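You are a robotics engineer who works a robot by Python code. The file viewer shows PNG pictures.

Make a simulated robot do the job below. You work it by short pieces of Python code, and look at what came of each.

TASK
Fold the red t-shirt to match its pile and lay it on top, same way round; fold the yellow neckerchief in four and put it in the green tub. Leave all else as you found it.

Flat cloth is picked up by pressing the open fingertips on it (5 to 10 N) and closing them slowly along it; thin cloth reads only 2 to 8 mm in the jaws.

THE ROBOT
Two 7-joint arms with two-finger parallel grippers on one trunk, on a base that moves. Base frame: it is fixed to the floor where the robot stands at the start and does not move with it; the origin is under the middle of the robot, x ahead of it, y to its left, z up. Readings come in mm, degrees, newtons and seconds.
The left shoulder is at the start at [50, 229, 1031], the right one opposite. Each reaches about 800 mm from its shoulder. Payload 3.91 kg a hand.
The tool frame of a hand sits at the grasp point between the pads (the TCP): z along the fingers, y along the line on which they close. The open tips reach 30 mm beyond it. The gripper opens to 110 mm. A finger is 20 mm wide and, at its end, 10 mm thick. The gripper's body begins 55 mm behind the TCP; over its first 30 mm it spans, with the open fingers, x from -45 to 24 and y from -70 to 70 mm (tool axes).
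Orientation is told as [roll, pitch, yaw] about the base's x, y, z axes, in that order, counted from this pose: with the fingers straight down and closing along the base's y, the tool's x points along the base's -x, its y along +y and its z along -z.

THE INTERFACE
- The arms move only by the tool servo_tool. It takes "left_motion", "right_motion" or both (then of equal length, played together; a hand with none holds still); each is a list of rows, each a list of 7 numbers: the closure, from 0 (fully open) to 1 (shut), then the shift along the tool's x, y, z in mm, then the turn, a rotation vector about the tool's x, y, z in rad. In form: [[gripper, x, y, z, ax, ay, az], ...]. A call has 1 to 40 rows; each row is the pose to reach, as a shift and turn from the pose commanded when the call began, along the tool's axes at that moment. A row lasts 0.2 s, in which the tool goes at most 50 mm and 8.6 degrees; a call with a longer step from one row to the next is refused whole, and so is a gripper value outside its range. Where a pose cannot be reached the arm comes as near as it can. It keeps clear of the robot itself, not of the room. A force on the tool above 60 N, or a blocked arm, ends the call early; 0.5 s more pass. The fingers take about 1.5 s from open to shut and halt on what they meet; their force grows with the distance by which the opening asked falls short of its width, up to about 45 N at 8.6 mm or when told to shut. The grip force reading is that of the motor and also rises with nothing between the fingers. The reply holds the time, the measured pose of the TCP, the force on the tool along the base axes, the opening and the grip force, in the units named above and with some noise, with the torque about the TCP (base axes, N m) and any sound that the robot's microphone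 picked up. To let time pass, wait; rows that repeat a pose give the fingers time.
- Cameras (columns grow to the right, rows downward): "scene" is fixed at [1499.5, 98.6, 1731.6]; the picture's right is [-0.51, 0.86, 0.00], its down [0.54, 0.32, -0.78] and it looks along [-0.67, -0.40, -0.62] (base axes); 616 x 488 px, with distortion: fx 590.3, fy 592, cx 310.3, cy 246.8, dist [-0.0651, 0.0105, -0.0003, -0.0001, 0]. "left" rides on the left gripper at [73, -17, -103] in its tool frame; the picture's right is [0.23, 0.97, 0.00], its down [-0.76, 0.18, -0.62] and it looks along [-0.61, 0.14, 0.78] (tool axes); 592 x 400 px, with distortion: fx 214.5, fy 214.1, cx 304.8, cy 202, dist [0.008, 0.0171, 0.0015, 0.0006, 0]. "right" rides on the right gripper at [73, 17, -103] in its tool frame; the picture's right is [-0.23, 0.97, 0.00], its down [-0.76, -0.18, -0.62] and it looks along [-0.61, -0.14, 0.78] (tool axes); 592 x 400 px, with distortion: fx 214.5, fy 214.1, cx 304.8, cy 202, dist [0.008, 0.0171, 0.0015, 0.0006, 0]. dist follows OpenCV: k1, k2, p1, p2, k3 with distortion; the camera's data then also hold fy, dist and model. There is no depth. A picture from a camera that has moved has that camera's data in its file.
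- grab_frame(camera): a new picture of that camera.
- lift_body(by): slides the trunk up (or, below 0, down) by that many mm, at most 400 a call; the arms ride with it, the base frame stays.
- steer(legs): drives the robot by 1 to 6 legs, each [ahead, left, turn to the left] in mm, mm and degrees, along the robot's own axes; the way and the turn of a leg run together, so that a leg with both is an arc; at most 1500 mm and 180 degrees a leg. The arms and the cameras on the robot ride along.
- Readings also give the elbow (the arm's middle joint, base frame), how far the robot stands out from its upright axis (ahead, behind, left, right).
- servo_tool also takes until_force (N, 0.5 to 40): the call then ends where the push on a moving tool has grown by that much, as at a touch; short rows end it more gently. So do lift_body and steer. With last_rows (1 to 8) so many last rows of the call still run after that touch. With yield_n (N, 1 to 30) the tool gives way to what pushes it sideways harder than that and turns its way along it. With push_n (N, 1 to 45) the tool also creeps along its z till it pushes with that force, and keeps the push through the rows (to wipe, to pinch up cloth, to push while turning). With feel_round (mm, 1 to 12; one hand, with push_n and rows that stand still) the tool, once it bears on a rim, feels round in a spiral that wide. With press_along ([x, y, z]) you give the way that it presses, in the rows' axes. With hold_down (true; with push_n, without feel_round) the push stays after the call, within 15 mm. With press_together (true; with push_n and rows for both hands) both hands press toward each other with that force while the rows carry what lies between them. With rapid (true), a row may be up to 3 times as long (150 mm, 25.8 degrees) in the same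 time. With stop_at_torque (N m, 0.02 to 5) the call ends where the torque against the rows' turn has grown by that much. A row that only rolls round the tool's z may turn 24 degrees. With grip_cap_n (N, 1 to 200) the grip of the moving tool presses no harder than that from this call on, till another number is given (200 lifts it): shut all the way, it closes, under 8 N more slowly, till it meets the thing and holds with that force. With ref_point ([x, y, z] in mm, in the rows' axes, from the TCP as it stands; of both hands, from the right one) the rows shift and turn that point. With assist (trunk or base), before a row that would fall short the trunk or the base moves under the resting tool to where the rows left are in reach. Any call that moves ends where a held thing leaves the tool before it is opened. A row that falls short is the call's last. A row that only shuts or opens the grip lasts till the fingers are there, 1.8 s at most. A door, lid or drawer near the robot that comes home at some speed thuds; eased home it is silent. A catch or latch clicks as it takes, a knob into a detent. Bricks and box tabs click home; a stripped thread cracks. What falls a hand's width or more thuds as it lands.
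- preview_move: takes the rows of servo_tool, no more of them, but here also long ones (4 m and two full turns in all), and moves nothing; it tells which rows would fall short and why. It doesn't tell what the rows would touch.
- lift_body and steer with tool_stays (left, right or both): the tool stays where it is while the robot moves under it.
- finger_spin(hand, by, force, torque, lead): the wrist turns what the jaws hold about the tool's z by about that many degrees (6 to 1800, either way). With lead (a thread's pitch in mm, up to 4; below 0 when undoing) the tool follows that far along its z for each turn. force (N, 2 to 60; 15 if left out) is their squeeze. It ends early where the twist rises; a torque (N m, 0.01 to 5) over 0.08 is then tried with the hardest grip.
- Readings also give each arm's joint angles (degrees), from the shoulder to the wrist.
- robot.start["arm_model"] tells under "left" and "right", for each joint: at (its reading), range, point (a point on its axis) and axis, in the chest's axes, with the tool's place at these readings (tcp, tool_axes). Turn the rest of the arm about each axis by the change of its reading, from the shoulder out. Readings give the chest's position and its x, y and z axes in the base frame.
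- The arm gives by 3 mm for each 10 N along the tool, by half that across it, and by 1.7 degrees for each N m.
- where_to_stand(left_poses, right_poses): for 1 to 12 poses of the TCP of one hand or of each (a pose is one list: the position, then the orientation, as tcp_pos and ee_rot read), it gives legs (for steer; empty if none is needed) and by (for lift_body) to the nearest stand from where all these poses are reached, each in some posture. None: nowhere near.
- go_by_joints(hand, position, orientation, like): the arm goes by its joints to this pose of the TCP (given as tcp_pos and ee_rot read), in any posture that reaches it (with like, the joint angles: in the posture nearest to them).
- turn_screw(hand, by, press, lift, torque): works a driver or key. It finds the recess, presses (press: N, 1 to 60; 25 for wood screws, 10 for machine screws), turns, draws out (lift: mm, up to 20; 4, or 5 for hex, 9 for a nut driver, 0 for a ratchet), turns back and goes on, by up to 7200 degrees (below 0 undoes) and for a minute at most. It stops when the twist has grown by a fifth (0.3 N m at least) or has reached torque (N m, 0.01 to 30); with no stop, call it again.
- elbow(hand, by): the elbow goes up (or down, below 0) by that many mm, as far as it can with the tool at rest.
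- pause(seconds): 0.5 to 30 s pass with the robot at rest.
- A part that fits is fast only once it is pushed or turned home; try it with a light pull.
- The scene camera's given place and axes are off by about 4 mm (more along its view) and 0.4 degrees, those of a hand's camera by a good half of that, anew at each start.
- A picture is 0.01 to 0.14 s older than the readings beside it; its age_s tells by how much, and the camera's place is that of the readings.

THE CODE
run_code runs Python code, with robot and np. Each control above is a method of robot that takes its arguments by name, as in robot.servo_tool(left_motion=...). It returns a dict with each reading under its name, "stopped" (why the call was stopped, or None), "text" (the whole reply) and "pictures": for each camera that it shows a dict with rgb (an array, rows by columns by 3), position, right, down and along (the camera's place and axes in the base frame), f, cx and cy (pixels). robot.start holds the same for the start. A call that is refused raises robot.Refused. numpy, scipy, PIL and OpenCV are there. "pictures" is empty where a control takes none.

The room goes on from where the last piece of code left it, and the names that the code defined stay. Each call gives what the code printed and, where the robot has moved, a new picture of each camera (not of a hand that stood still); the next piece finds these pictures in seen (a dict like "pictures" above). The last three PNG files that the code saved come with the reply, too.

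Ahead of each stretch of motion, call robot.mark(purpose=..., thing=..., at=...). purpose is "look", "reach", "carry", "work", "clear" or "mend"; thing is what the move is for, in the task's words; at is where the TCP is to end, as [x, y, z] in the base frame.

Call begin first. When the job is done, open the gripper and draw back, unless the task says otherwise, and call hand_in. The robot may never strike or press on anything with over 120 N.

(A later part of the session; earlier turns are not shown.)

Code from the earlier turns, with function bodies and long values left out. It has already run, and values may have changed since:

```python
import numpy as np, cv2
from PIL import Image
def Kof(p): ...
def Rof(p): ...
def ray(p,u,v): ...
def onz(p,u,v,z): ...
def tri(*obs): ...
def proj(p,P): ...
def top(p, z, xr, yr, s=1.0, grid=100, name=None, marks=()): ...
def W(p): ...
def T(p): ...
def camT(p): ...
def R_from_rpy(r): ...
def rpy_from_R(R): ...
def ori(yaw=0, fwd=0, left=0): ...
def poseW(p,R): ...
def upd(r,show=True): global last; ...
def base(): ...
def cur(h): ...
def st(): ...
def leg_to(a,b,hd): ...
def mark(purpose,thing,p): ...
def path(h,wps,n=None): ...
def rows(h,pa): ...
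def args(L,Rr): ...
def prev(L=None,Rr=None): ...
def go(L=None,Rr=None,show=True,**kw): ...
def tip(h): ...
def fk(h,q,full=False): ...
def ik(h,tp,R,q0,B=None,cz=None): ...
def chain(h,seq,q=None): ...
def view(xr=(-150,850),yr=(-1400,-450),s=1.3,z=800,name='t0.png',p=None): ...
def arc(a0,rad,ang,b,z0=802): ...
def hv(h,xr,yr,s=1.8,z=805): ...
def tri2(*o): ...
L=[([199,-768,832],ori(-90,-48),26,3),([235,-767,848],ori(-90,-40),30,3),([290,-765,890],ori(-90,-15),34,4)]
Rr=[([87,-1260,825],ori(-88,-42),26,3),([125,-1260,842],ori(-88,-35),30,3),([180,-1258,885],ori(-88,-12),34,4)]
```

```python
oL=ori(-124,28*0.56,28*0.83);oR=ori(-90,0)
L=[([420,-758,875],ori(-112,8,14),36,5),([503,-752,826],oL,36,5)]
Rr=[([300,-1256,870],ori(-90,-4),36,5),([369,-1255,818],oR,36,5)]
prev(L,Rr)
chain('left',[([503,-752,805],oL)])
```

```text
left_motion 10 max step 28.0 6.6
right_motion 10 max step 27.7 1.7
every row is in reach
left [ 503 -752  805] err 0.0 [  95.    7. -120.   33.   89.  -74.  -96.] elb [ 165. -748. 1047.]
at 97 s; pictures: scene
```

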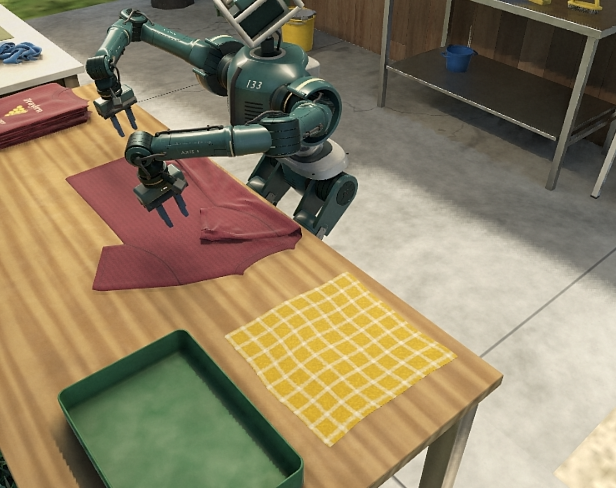

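```python
mark('reach','red t-shirt',[495,-765,832])
r=go(L,Rr)
hl=hv('left',(400,600),(-900,-650),s=4,z=802);hr=hv('right',(280,480),(-1380,-1130),s=4,z=799)
```

```text
t 99.7 stopped: None base [ -191.8 -1000.8     0.5] chest z 1030.0
  left tcp [ 495.7 -763.7  851.2] tip [ 503.7 -751.9  824.8] rpy [   0.1   28.2 -123.9] F [-0.1 -0.3  0.2] w 34.7 gf 0.0 q [  97.    9. -117.   36.   87.  -77.  -96.] elb [ 164. -740. 1058.]
  right tcp [  369.5 -1255.5   848.3] tip [  369.5 -1255.6   818.3] rpy [  0.1  -0.1 -89.9] F [ 0.   0.2 -0.1] w 35.0 gf 0.1 q [ 106.   37. -116.   74.  -73.   78.  -57.] elb [  111. -1399.  1093.]
  > left joints allow a turn about the tool's z of: [70.0, -260.0]
  > right joints allow a turn about the tool's z of: [230.0, -110.0]
at 100 s; pictures: scene, right, left, l.png, r.png
```

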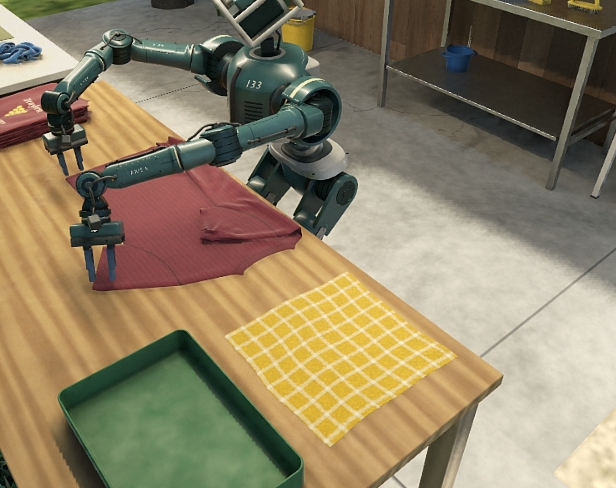

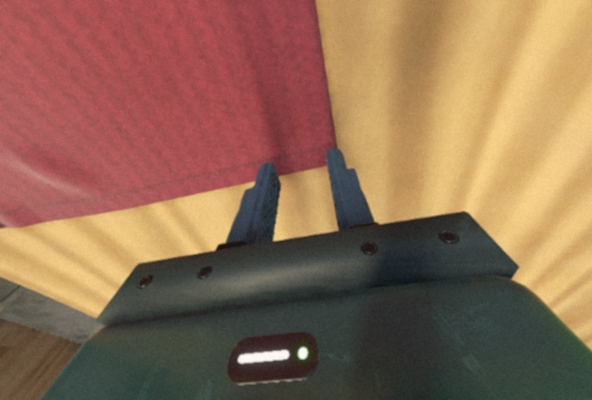

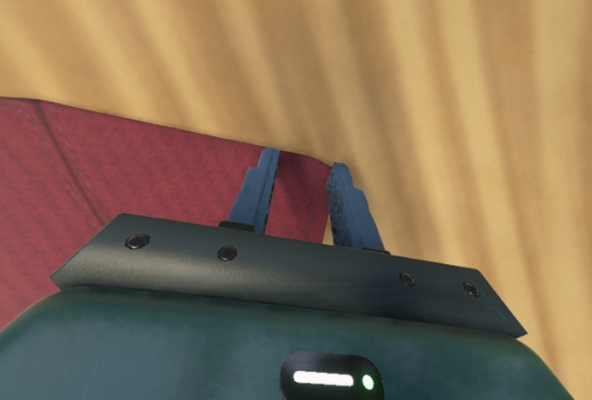

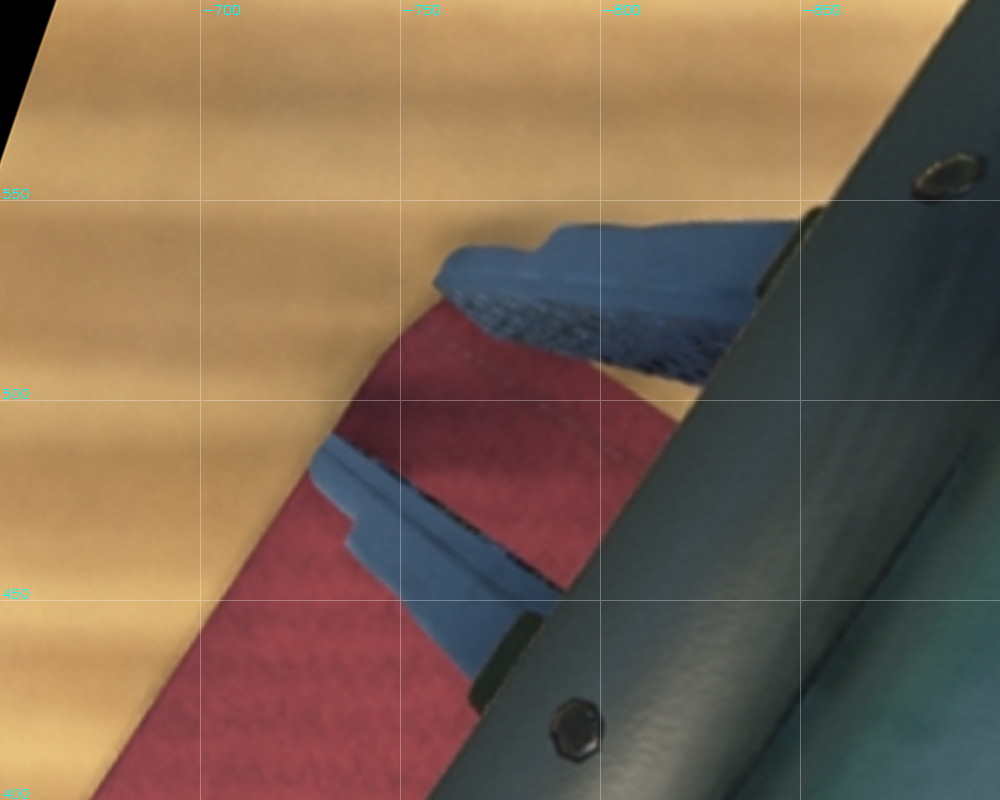

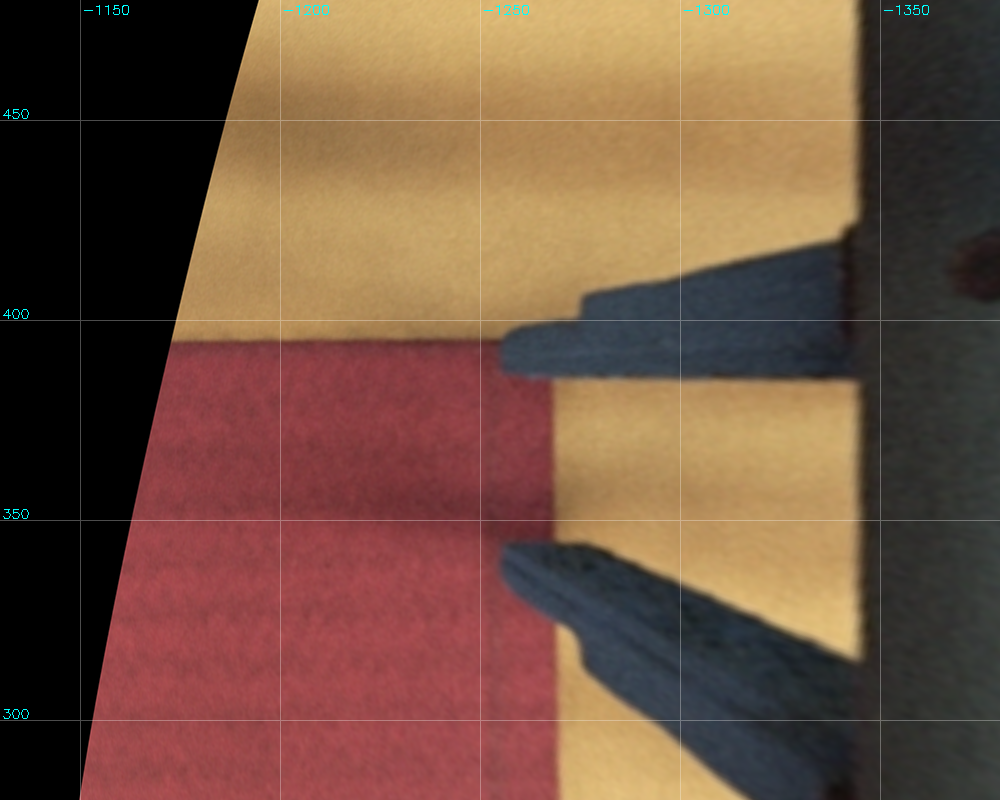

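```python
r=go([([499,-753,812],oL,35,3),([499,-753,800],oL,35,4)],[([367,-1255,805],oR,35,3),([367,-1255,793],oR,35,4)],until_force=3)
mark('work','red t-shirt',[478,-755,832])
tl,tr=tip('left'),tip('right');dl=np.array([-.83,.56,0])*15;dr=np.array([-15,0,0])
r=go([(tl,oL,35,4),(tl+dl,oL,0,7),(tl+dl,oL,0,1)],[(tr,oR,35,4),(tr+dr,oR,0,7),(tr+dr,oR,0,1)],push_n=6)
```

```text
t 101.5 stopped: stopped in row 7 (right hand): the force on the tool changed by as much as was asked; the commanded pose now lies on the row's line, as far along as the tool got base [ -191.8 -1000.8     0.5] chest z 1029.3
  left tcp [ 491.  -764.4  832.9] tip [ 498.8 -752.8  806.3] rpy [   0.1   27.7 -123.8] F [ 0.1 -0.5  0.9] w 34.7 gf 0.1 q [  96.   10. -118.   38.   87.  -75.  -93.] elb [ 165. -734. 1052.]
  right tcp [  367.4 -1254.7   829.5] tip [  367.4 -1254.8   799.5] rpy [  0.1  -0.2 -89.9] F [-0.1 -0.   1.3] w 35.0 gf 0.0 q [ 106.   37. -118.   75.  -73.   76.  -57.] elb [  113. -1399.  1089.]
  > left joints allow a turn about the tool's z of: [70.0, -260.0]
  > right joints allow a turn about the tool's z of: [230.0, -110.0]
  > stopped in row 7 (right hand): the force on the tool changed by as much as was asked; the commanded pose now lies on the row's line, as far along as the tool got
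t 109.1 stopped: None base [ -191.8 -1000.8     0.5] chest z 1029.3
  left tcp [ 479.9 -754.6  832.4] tip [ 488.1 -742.8  806. ] rpy [   0.3   28.5 -124.4] F [ 1.2 -1.   7.4] w 3.1 gf 45.1 q [  98.   14. -118.   47.   85.  -75.  -90.] elb [ 160. -709. 1060.]
  right tcp [  352.8 -1254.9   828.9] tip [  352.8 -1254.8   798.9] rpy [  0.1   0.2 -90.5] F [-0.1  0.3  6.2] w 6.2 gf 4.6 q [ 106.   39. -118.   80.  -74.   75.  -54.] elb [  105. -1409.  1090.]
  > left joints allow a turn about the tool's z of: [80.0, -260.0]
  > right joints allow a turn about the tool's z of: [230.0, -120.0]
at 109 s; pictures: scene, right, left
```

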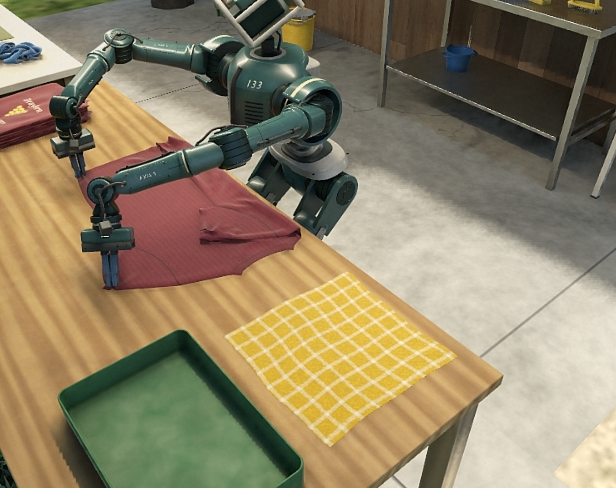

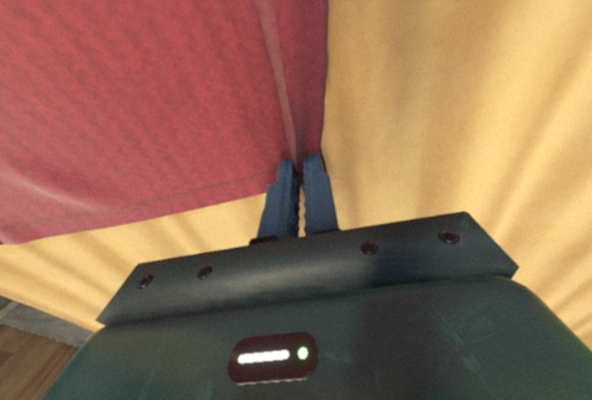

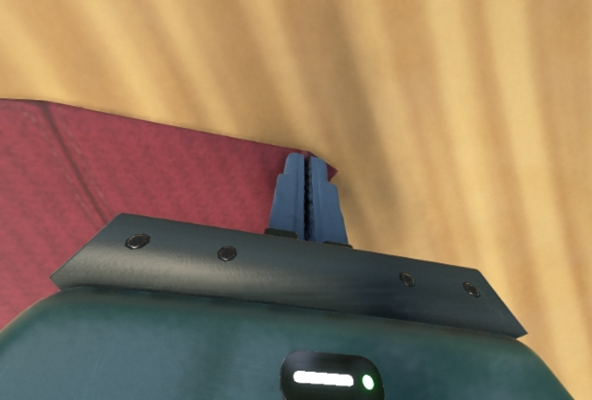

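```python
mark('work','red t-shirt',[85,-755,850])
r=go([([487,-743,809],oL,0,2),([472,-743,838],ori(-118,14,23),0,3)],[([353,-1255,802],oR,0,2),([347,-1255,813],ori(-90,3),0,3)])
```

```text
t 110.6 stopped: None base [ -191.8 -1000.8     0.5] chest z 1029.1
  left tcp [ 465.1 -754.1  860.7] tip [ 471.8 -742.4  833.9] rpy [   1.1   26.6 -117.8] F [ 0.1 -0.4 -0.4] w 3.1 gf 45.1 q [ 101.   16. -116.   51.   86.  -80.  -84.] elb [ 155. -698. 1079.]
  right tcp [  345.3 -1254.6   839.5] tip [  346.9 -1254.6   809.5] rpy [  2.9   0.  -89.9] F [ 0.2  0.2 -0.3] w 5.9 gf 5.1 q [ 109.   42. -118.   85.  -76.   74.  -51.] elb [   95. -1421.  1097.]
  > left joints allow a turn about the tool's z of: [80.0, -250.0]
  > right joints allow a turn about the tool's z of: [230.0, -120.0]
at 111 s; pictures: scene, right, left
```

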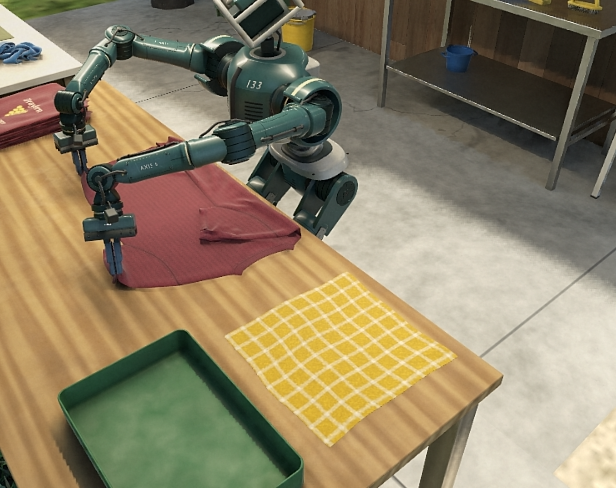

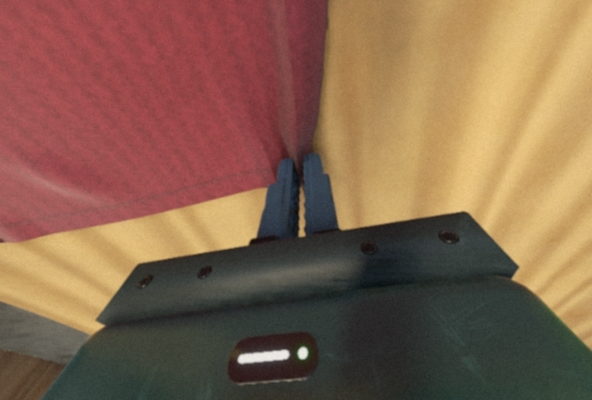

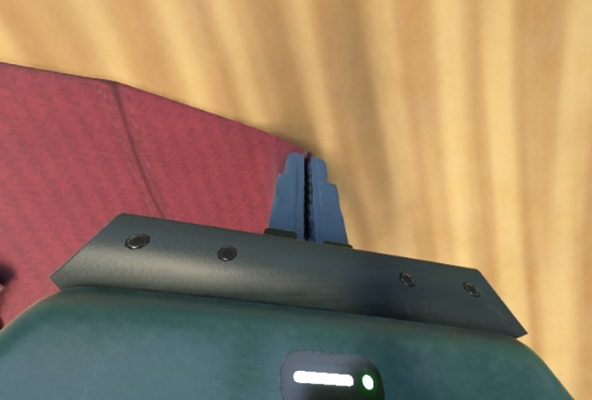

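```python
L=[([390,-746,900],ori(-104,14,25),0,3),([295,-748,922],ori(-94,16,27),0,3),([200,-748,902],ori(-90,20,28),0,4)]
Rr=[([322,-1255,831],ori(-90,14),0,3),([292,-1255,839],ori(-90,26),0,3),([264,-1255,835],ori(-90,38),0,4)]
prev(L,Rr);r=go(L,Rr)
v=view(xr=(-100,560),z=805)
B=[-295,-780,0]
chain('left',[(tip('left'),cur('left')[1],B),([100,-748,830],ori(-90,42,22),B)])
chain('right',[(tip('right'),cur('right')[1],B),([234,-1255,820],ori(-90,45),B)])
```

```text
left_motion 10 max step 37.9 4.7
right_motion 10 max step 13.0 4.0
every row is in reach
t 113.2 stopped: None base [ -191.8 -1000.7     0.5] chest z 1028.6
  left tcp [ 189.6 -762.2  925.8] tip [ 199.3 -748.4  901. ] rpy [ 21.5  27.3 -84.5] F [ 0.2 -0.2 -0.1] w 3.1 gf 45.3 q [ 127.   43. -117.  131.   86.  -97.   -9.] elb [  52. -571. 1164.]
  right tcp [  245.4 -1255.6   859.7] tip [  263.8 -1255.5   836. ] rpy [ 37.8   0.  -90. ] F [ 0.1 -0.1  0.4] w 3.4 gf 45.2 q [ 115.   69. -122.  135. -127.   64.  -13.] elb [  -18. -1510.  1073.]
  > left joints allow a turn about the tool's z of: [160.0, -180.0]
  > right joints allow a turn about the tool's z of: [190.0, -160.0]
left [ 199.3 -748.4  901. ] err 0.0 [ 116.   -1. -112.   83.   94.  -96.  -13.] elb [  37. -574. 1158.]
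left [ 100 -748  830] err 0.0 [ 115.   -4. -116.  119.   73.  -94.   31.] elb [  39. -588. 1149.]
right [  263.8 -1255.5   836. ] err 0.0 [ 108.   78. -114.   92.  -98.   46.  -71.] elb [ -162. -1308.  1046.]
right [  234 -1255   820] err 0.0 [ 102.   87. -112.  103. -110.   38.  -63.] elb [ -208. -1317.  1029.]
at 114 s; pictures: scene, right, left, t0.png
```

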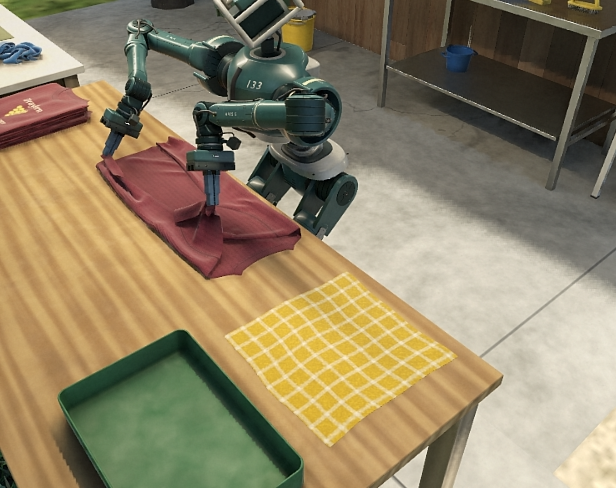

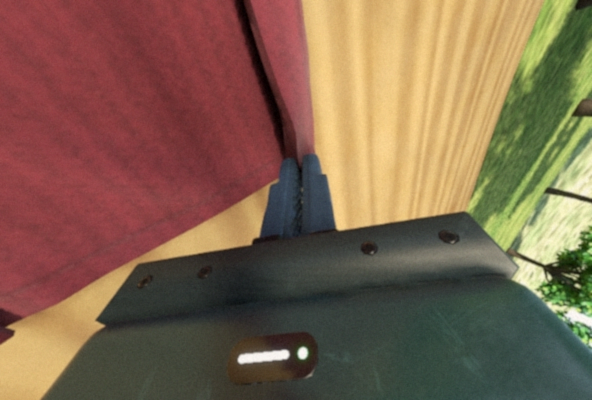

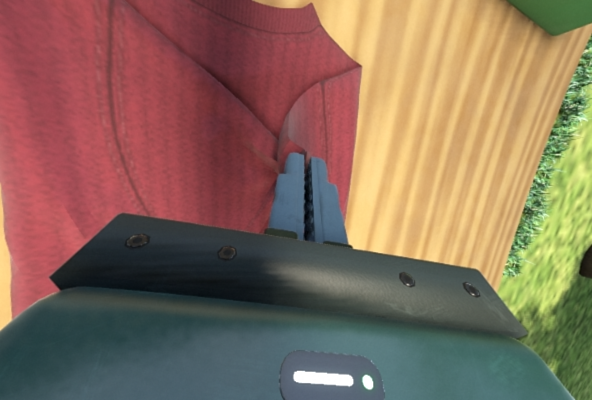

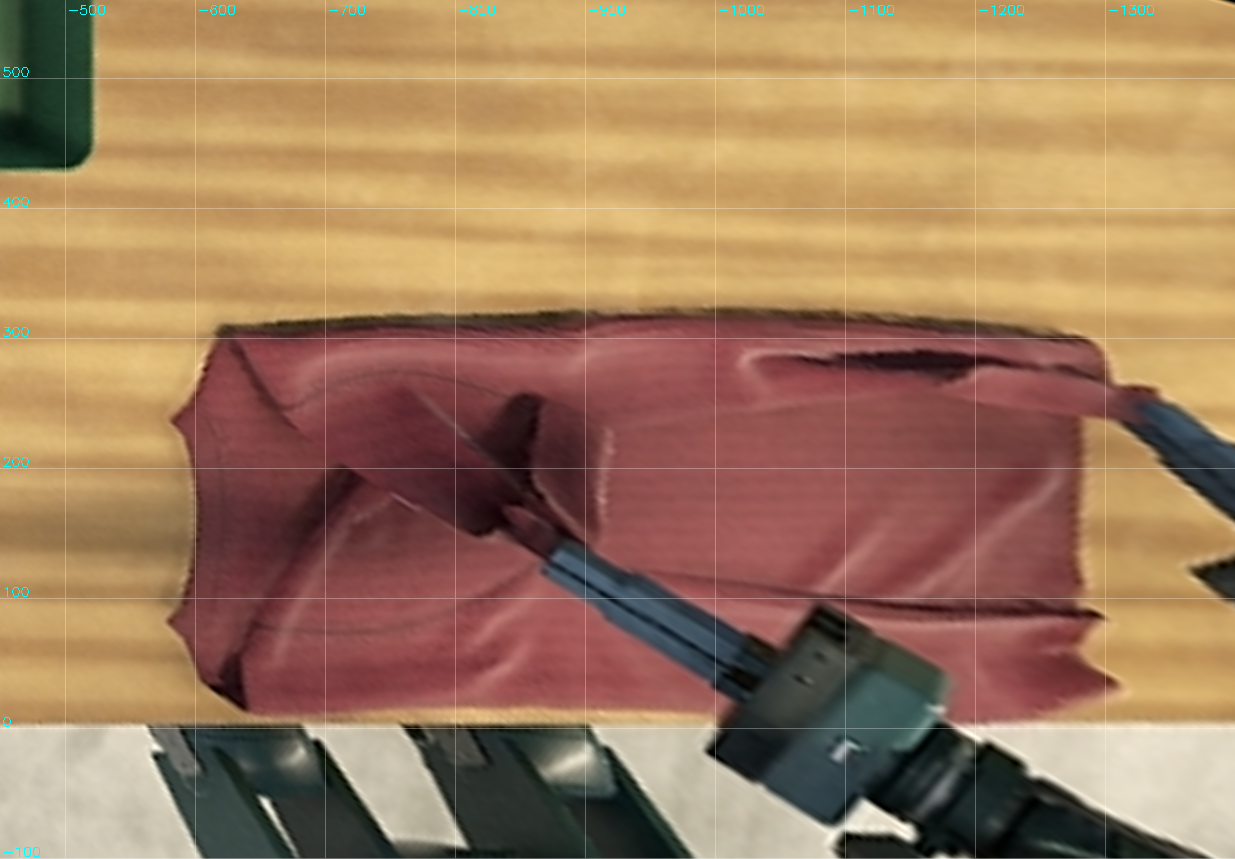

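```python
r=upd(robot.steer(legs=[leg_to(-295,-790,0.5)],tool_stays='both'),False)
L=[([145,-748,872],ori(-90,32,22),0,3),([102,-748,836],ori(-90,42,16),0,4)]
Rr=[([248,-1258,829],ori(-90,42),0,3),([234,-1260,821],ori(-90,45),0,4)]
prev(L,Rr);r=go(L,Rr)
v=view(xr=(-100,460),z=805)
hl=hv('left',(-50,350),(-1100,-520));hr=hv('right',(-50,350),(-1400,-900))
```

```text
left_motion 7 max step 24.7 4.3
right_motion 7 max step 6.2 1.3
every row is in reach
t 121.3 stopped: None base [-294.6 -790.2    0.4] chest z 1029.3
  left tcp [  82.6 -756.3  857.4] tip [ 102.3 -748.8  836. ] rpy [ 42.6  14.5 -84.4] F [ 0.8 -0.   0.1] w 3.1 gf 45.3 q [ 114.    3. -115.  125.   69.  -92.   32.] elb [  40. -561. 1150.]
  right tcp [  213.2 -1260.1   842.4] tip [  234.4 -1260.1   821.2] rpy [ 45.   -0.1 -89.9] F [-0.2  0.2  0.2] w 3.4 gf 44.6 q [ 113.   87. -124.  104. -112.   38.  -62.] elb [ -209. -1328.  1032.]
  > left joints allow a turn about the tool's z of: [210.0, -150.0]
  > right joints allow a turn about the tool's z of: [230.0, -110.0]
at 123 s; pictures: scene, right, left, t0.png, l.png, r.png
```

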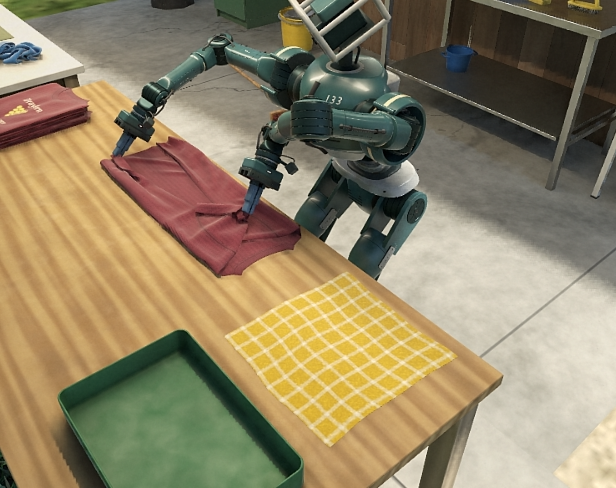

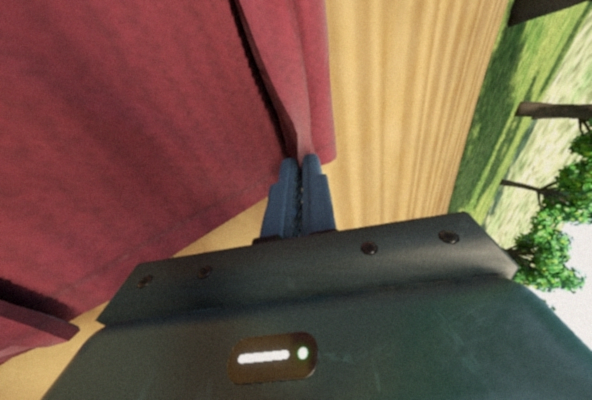

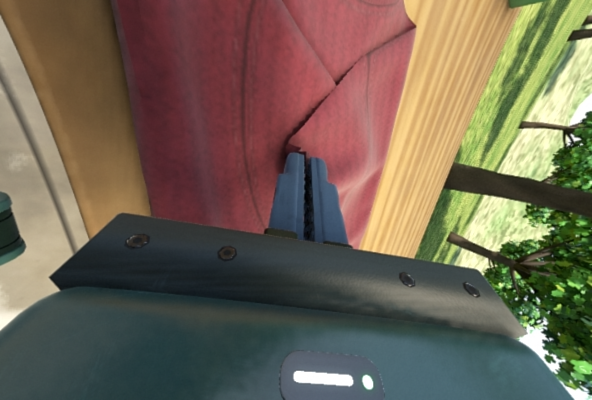

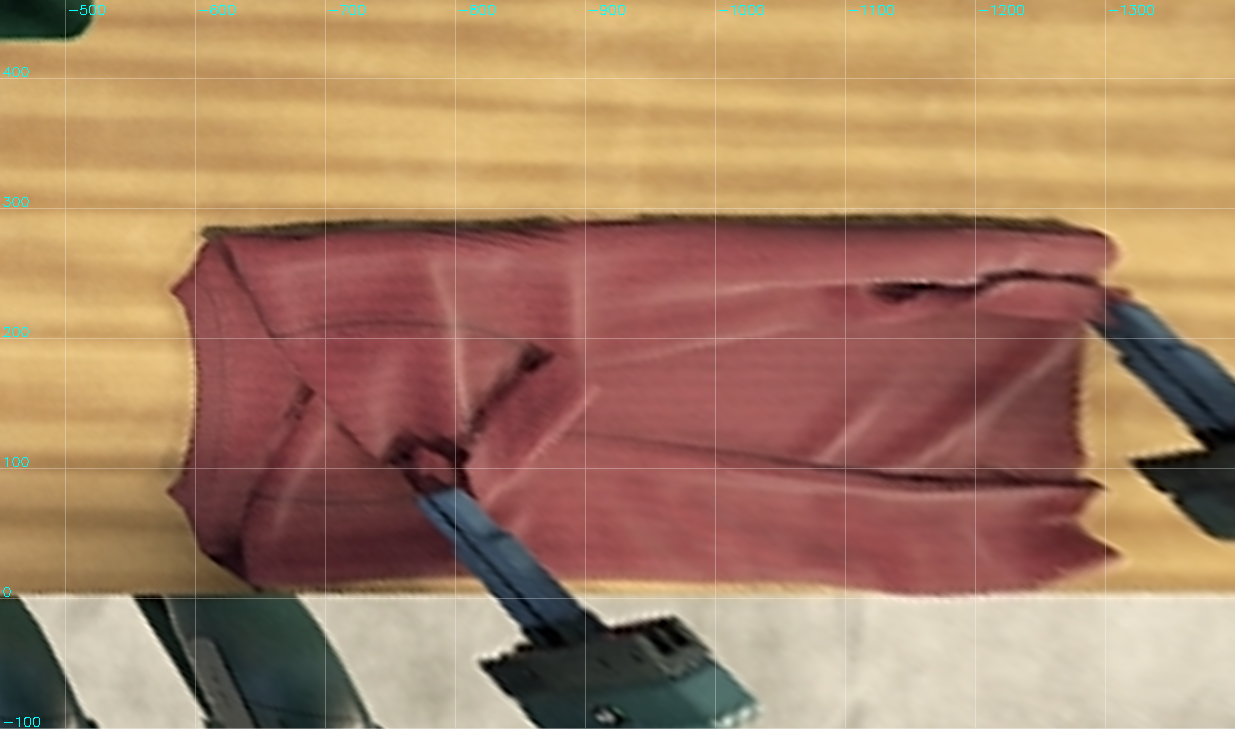

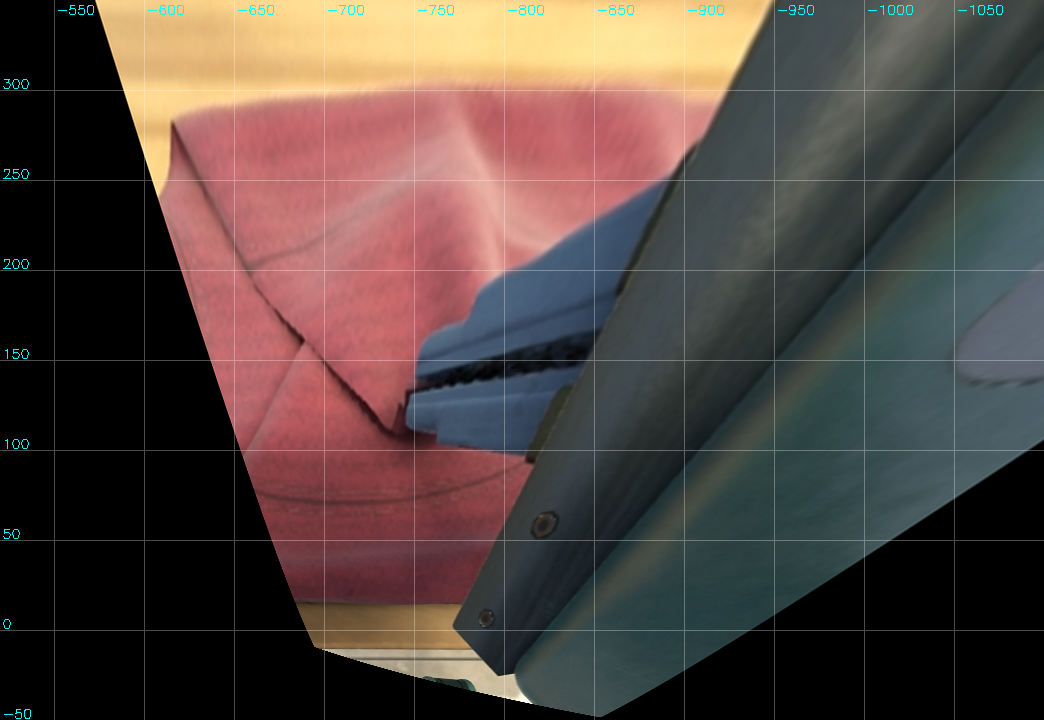

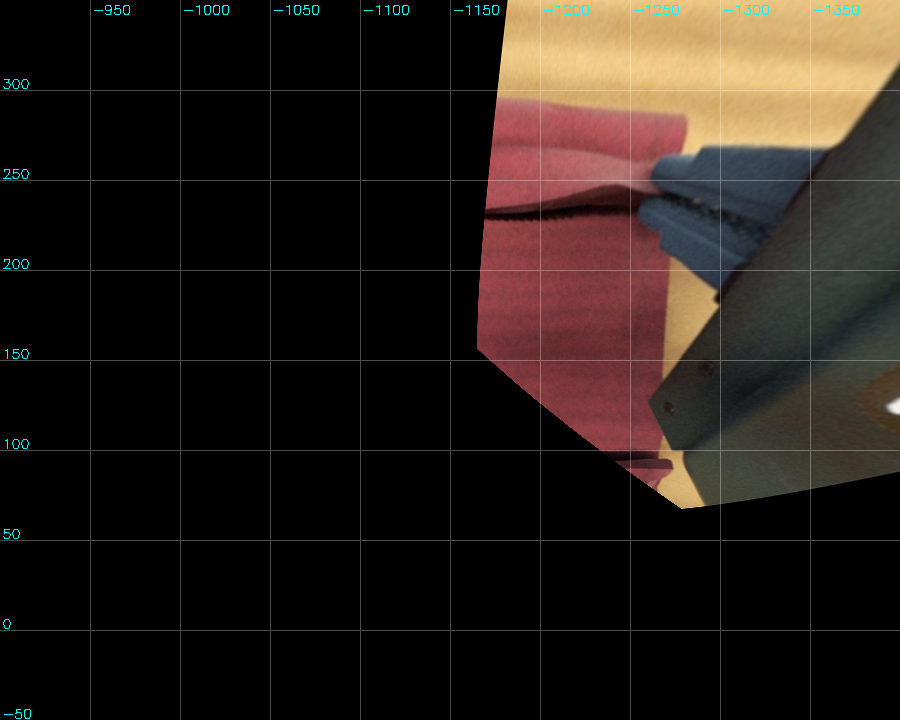

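```python
mark('clear','red t-shirt',[50,-730,920])
L=[([101,-750,836],ori(-90,42,16),26,3),([68,-750,856],ori(-88,32,12),32,3),([55,-730,890],ori(-70,15,5),38,4)]
Rr=[([232,-1260,824],ori(-90,45),26,3),([200,-1260,848],ori(-90,40),32,3),([205,-1200,890],ori(-80,25),38,4)]
prev(L,Rr);r=go(L,Rr)
v=view(xr=(-100,460),z=805)
hl=hv('left',(-50,350),(-1000,-520),s=2.5)
```

```text
left_motion 10 max step 16.1 6.5
right_motion 10 max step 26.4 4.5
every row is in reach
t 126.3 stopped: None base [-294.6 -790.2    0.4] chest z 1029.3
  left tcp [  47.  -732.3  918.8] tip [  54.9 -729.7  889.9] rpy [ 15.9  -0.5 -70. ] F [0.1 0.3 0. ] w 39.1 gf 0.1 q [114.  24. -97. 125.  96. -87.  30.] elb [  20. -452. 1146.]
  right tcp [  192.  -1199.8   917.2] tip [  204.6 -1199.7   890. ] rpy [ 24.5  -4.  -81. ] F [-0.1 -0.  -0.1] w 36.6 gf 0.1 q [ 119.   77. -112.  105.  -94.   72.  -72.] elb [ -163. -1318.  1065.]
  > left joints allow a turn about the tool's z of: [200.0, -140.0]
  > right joints allow a turn about the tool's z of: [240.0, -100.0]
at 126 s; pictures: scene, right, left, t0.png, l.png
```

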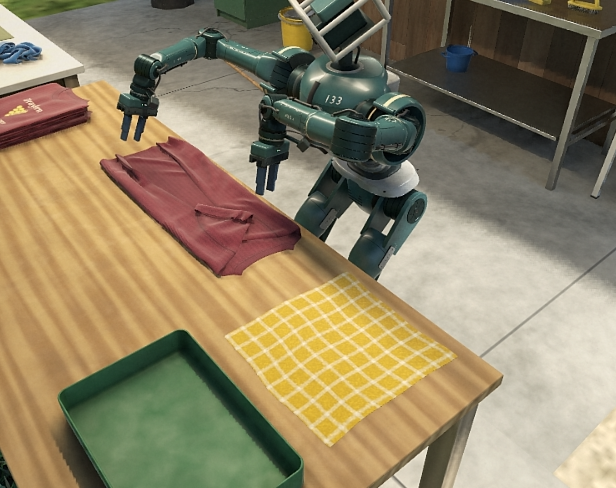

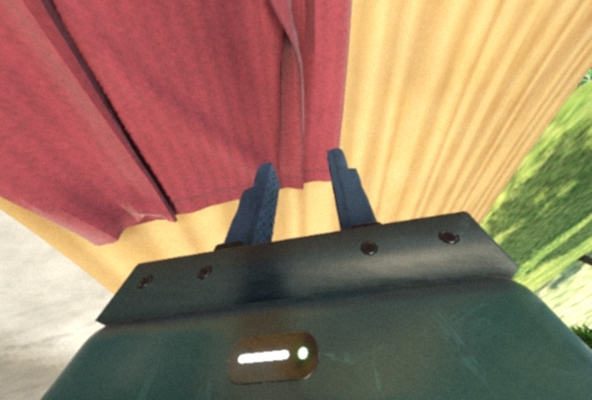

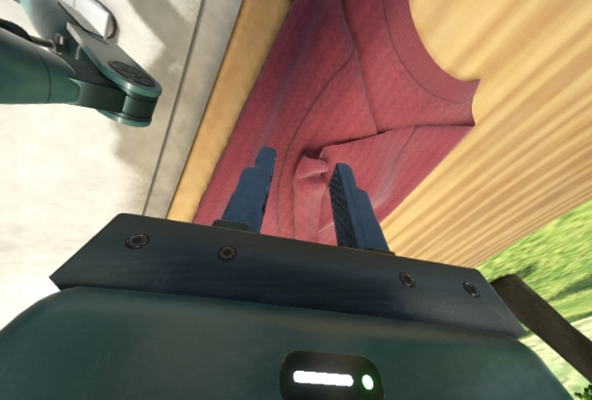

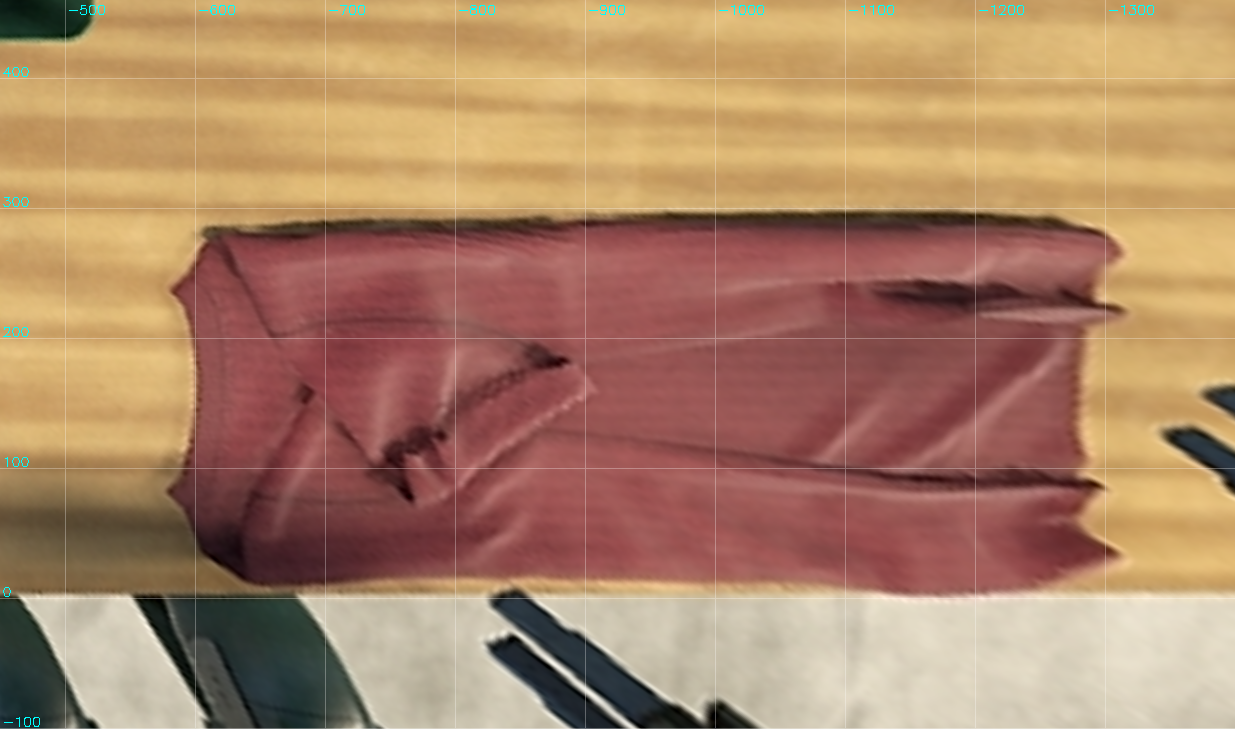

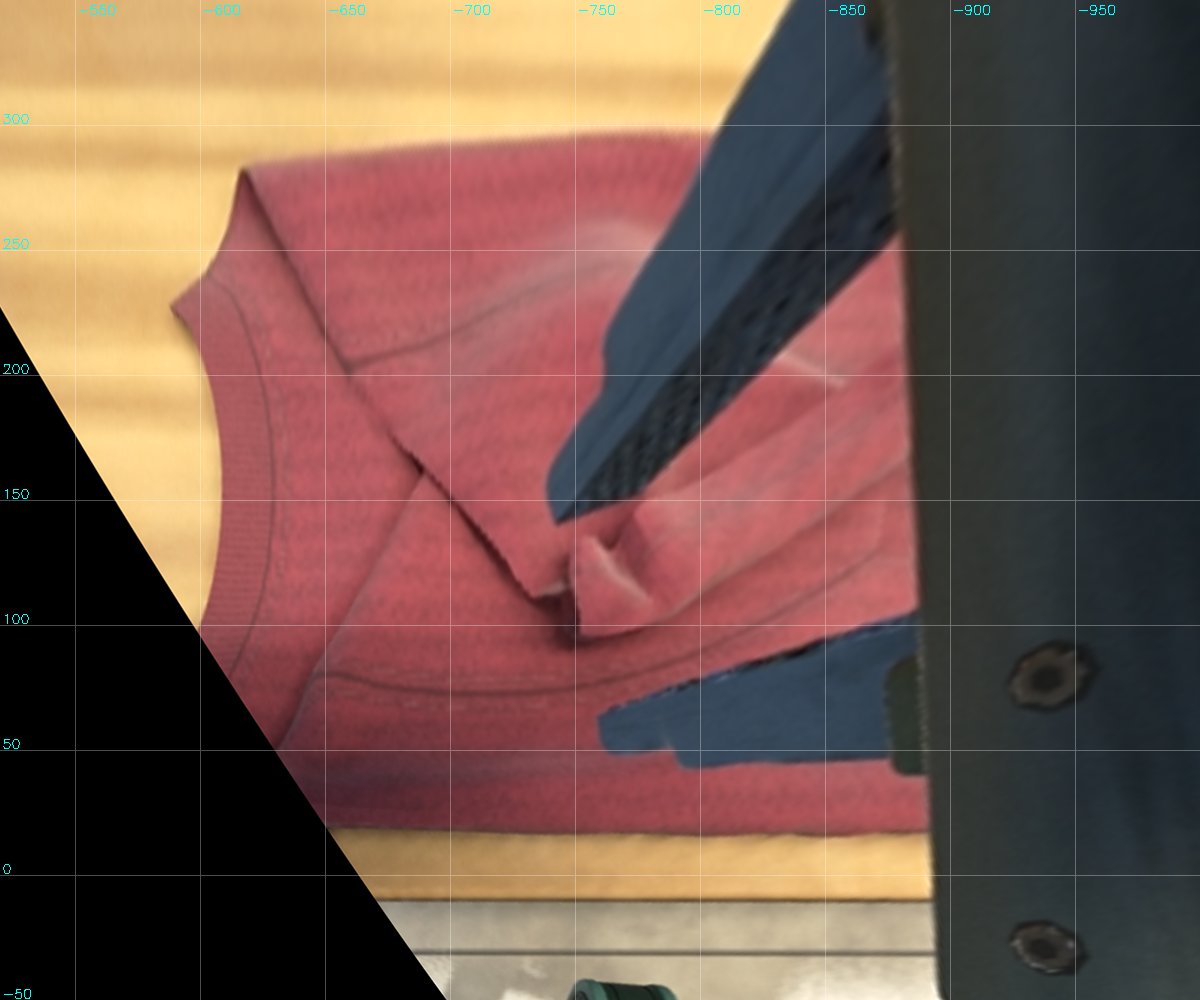

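```python
mark('reach','red t-shirt',[262,-645,835])
Rr=[([270,-1150,965],ori(-75,8,-46),40,8)]
L=[([45,-670,872],ori(-20,3,0),40,8)]
prev(L,Rr);r=go(L,Rr)
hp=hv('right',(50,750),(-2000,-1300),s=1.5,z=799)
Image.fromarray(hp['rgb'][80:300,150:550]).resize((1600,880),Image.BICUBIC).save('r2.png')
hl=hv('left',(-50,250),(-850,-520),s=3)
```

```text
left_motion 8 max step 8.4 6.4
right_motion 8 max step 16.2 6.3
every row is in reach
t 128.4 stopped: None base [-294.7 -790.2    0.4] chest z 1028.6
  left tcp [  43.  -670.   902.4] tip [  44.7 -669.8  872.5] rpy [  1.5  -3.  -20.2] F [0. 0. 0.] w 39.1 gf 0.1 q [ 113.   40. -100.  128.  103.  -83.   65.] elb [ -16. -376. 1122.]
  right tcp [  266.7 -1129.7   985.1] tip [  270.4 -1151.2   964.5] rpy [ -5.  -46.5 -73.3] F [ 0.   0.2 -0.4] w 39.7 gf 0.0 q [ 118.   32. -119.   79. -105.  105.  -68.] elb [    2. -1169.  1148.]
  > left joints allow a turn about the tool's z of: [240.0, -110.0]
  > right joints allow a turn about the tool's z of: [240.0, -100.0]
at 128 s; pictures: scene, right, left, r.png, r2.png, l.png
```

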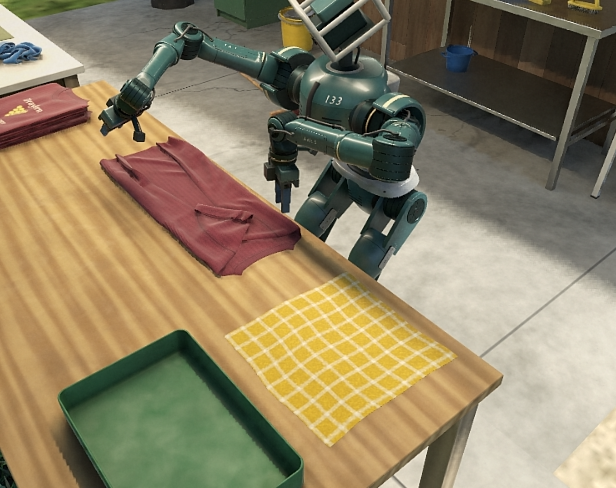

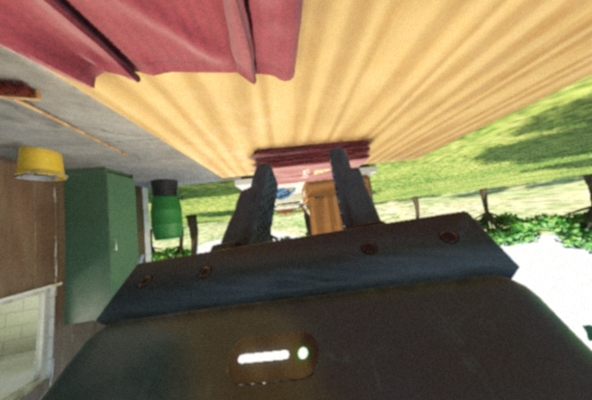

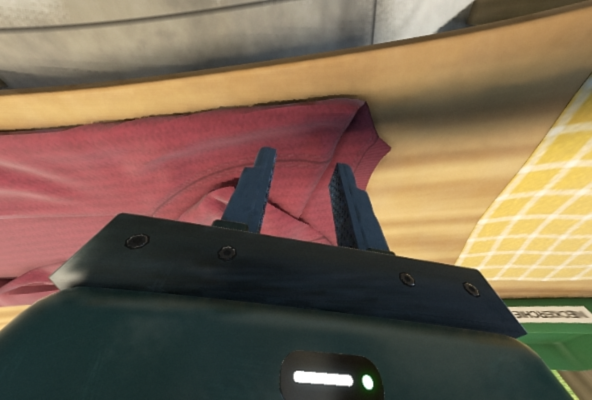

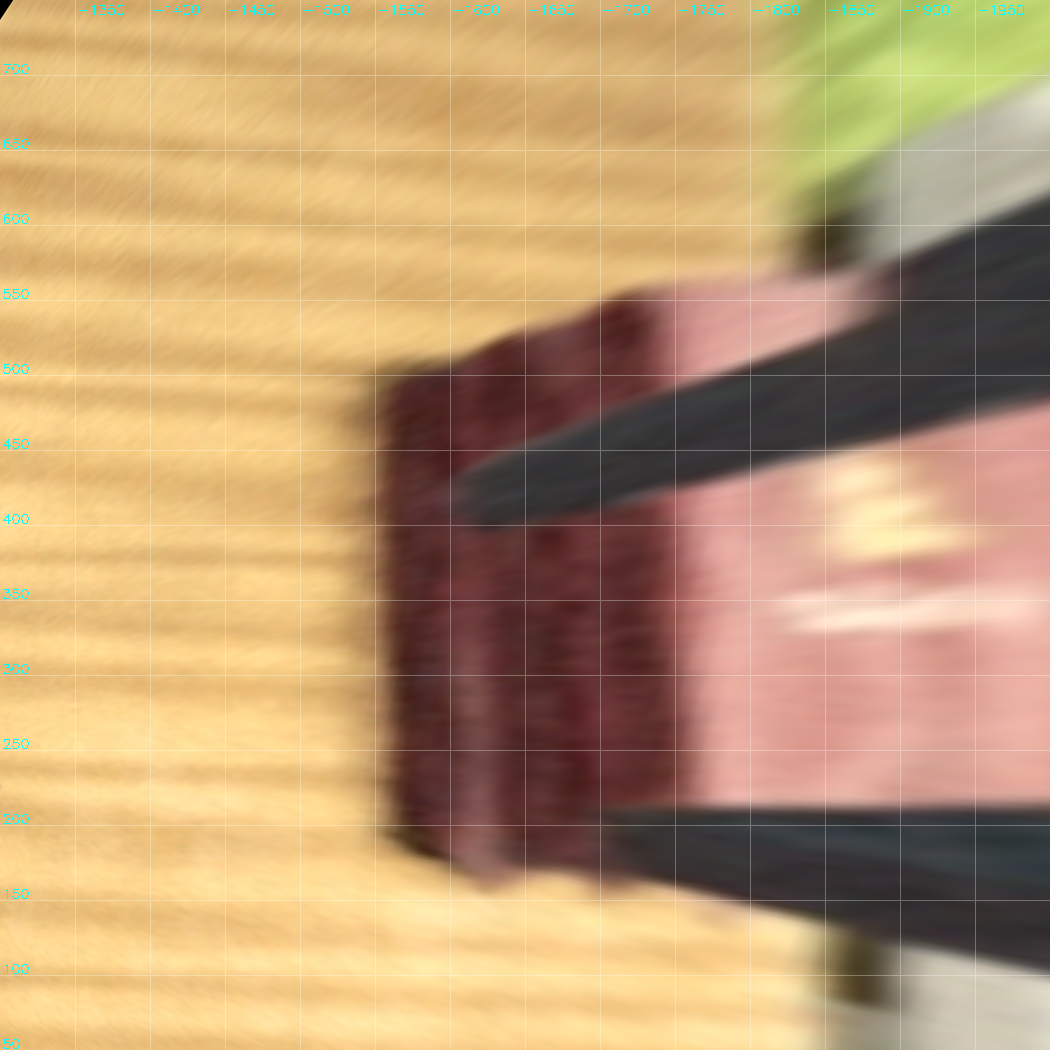

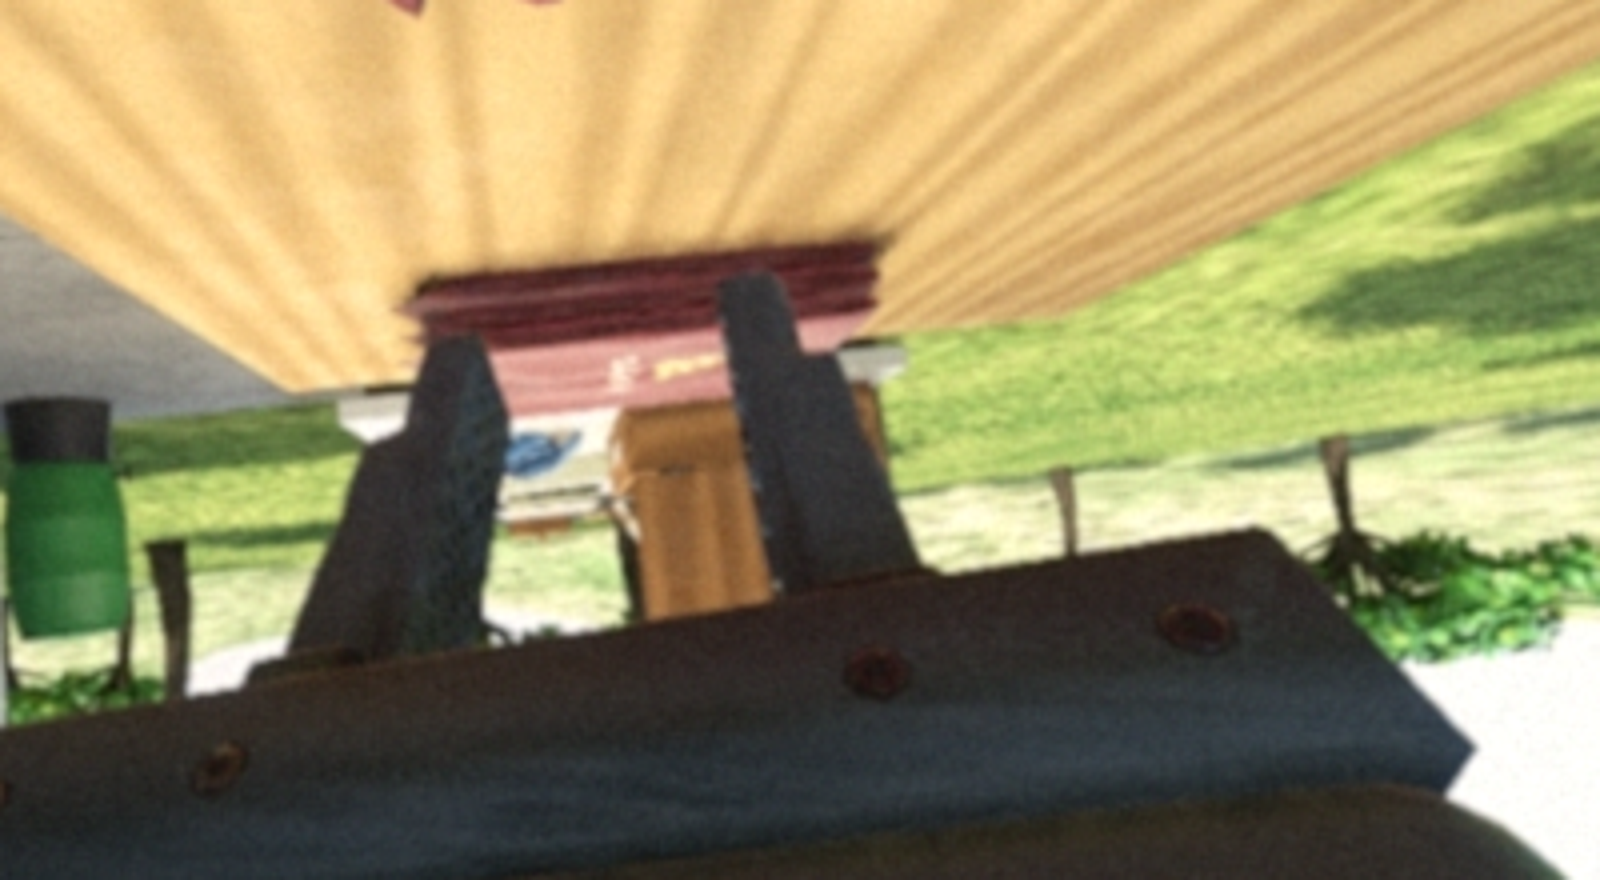

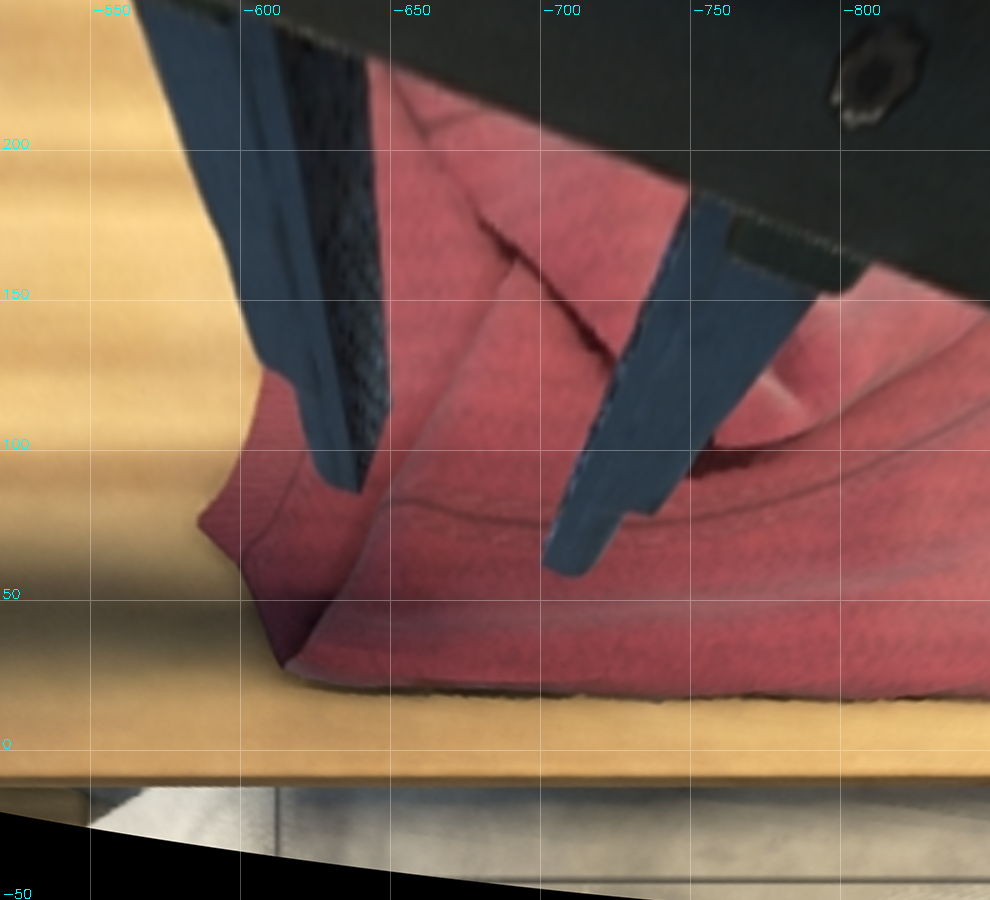

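```python
mark('reach','red t-shirt',[272,-625,832])
r=upd(robot.steer(legs=[leg_to(-258,-635,0.4)]),False)
oS=ori(-90,0,-22)
L=[([45,-590,862],ori(-65,0,-12),40,7),([27,-634,838],oS,40,6)]
Rr=[([292,-760,915],ori(-85,3,-32),40,7),([276,-634,835],oS,40,6)]
st();prev(L,Rr)
```

```text
t 130.6 stopped: None base [-255.  -638.2    0.3] chest z 1028.7
  left tcp [  79.9 -516.5  902.2] tip [  81.6 -516.4  872.3] rpy [  1.4  -3.  -20.2] F [0.1 0.  0. ] w 39.1 gf 0.0 q [ 113.   40. -100.  128.  103.  -83.   65.] elb [  21. -223. 1122.]
  right tcp [ 302.9 -976.   985.5] tip [ 306.8 -997.5  964.9] rpy [ -5.1 -46.5 -72.9] F [0.3 0.  0.1] w 39.7 gf 0.1 q [ 118.   32. -119.   80. -105.  105.  -68.] elb [   38. -1017.  1148.]
left_motion 13 max step 12.7 6.6
right_motion 13 max step 39.5 2.5
every row is in reach
at 131 s; pictures: scene, right, left
```

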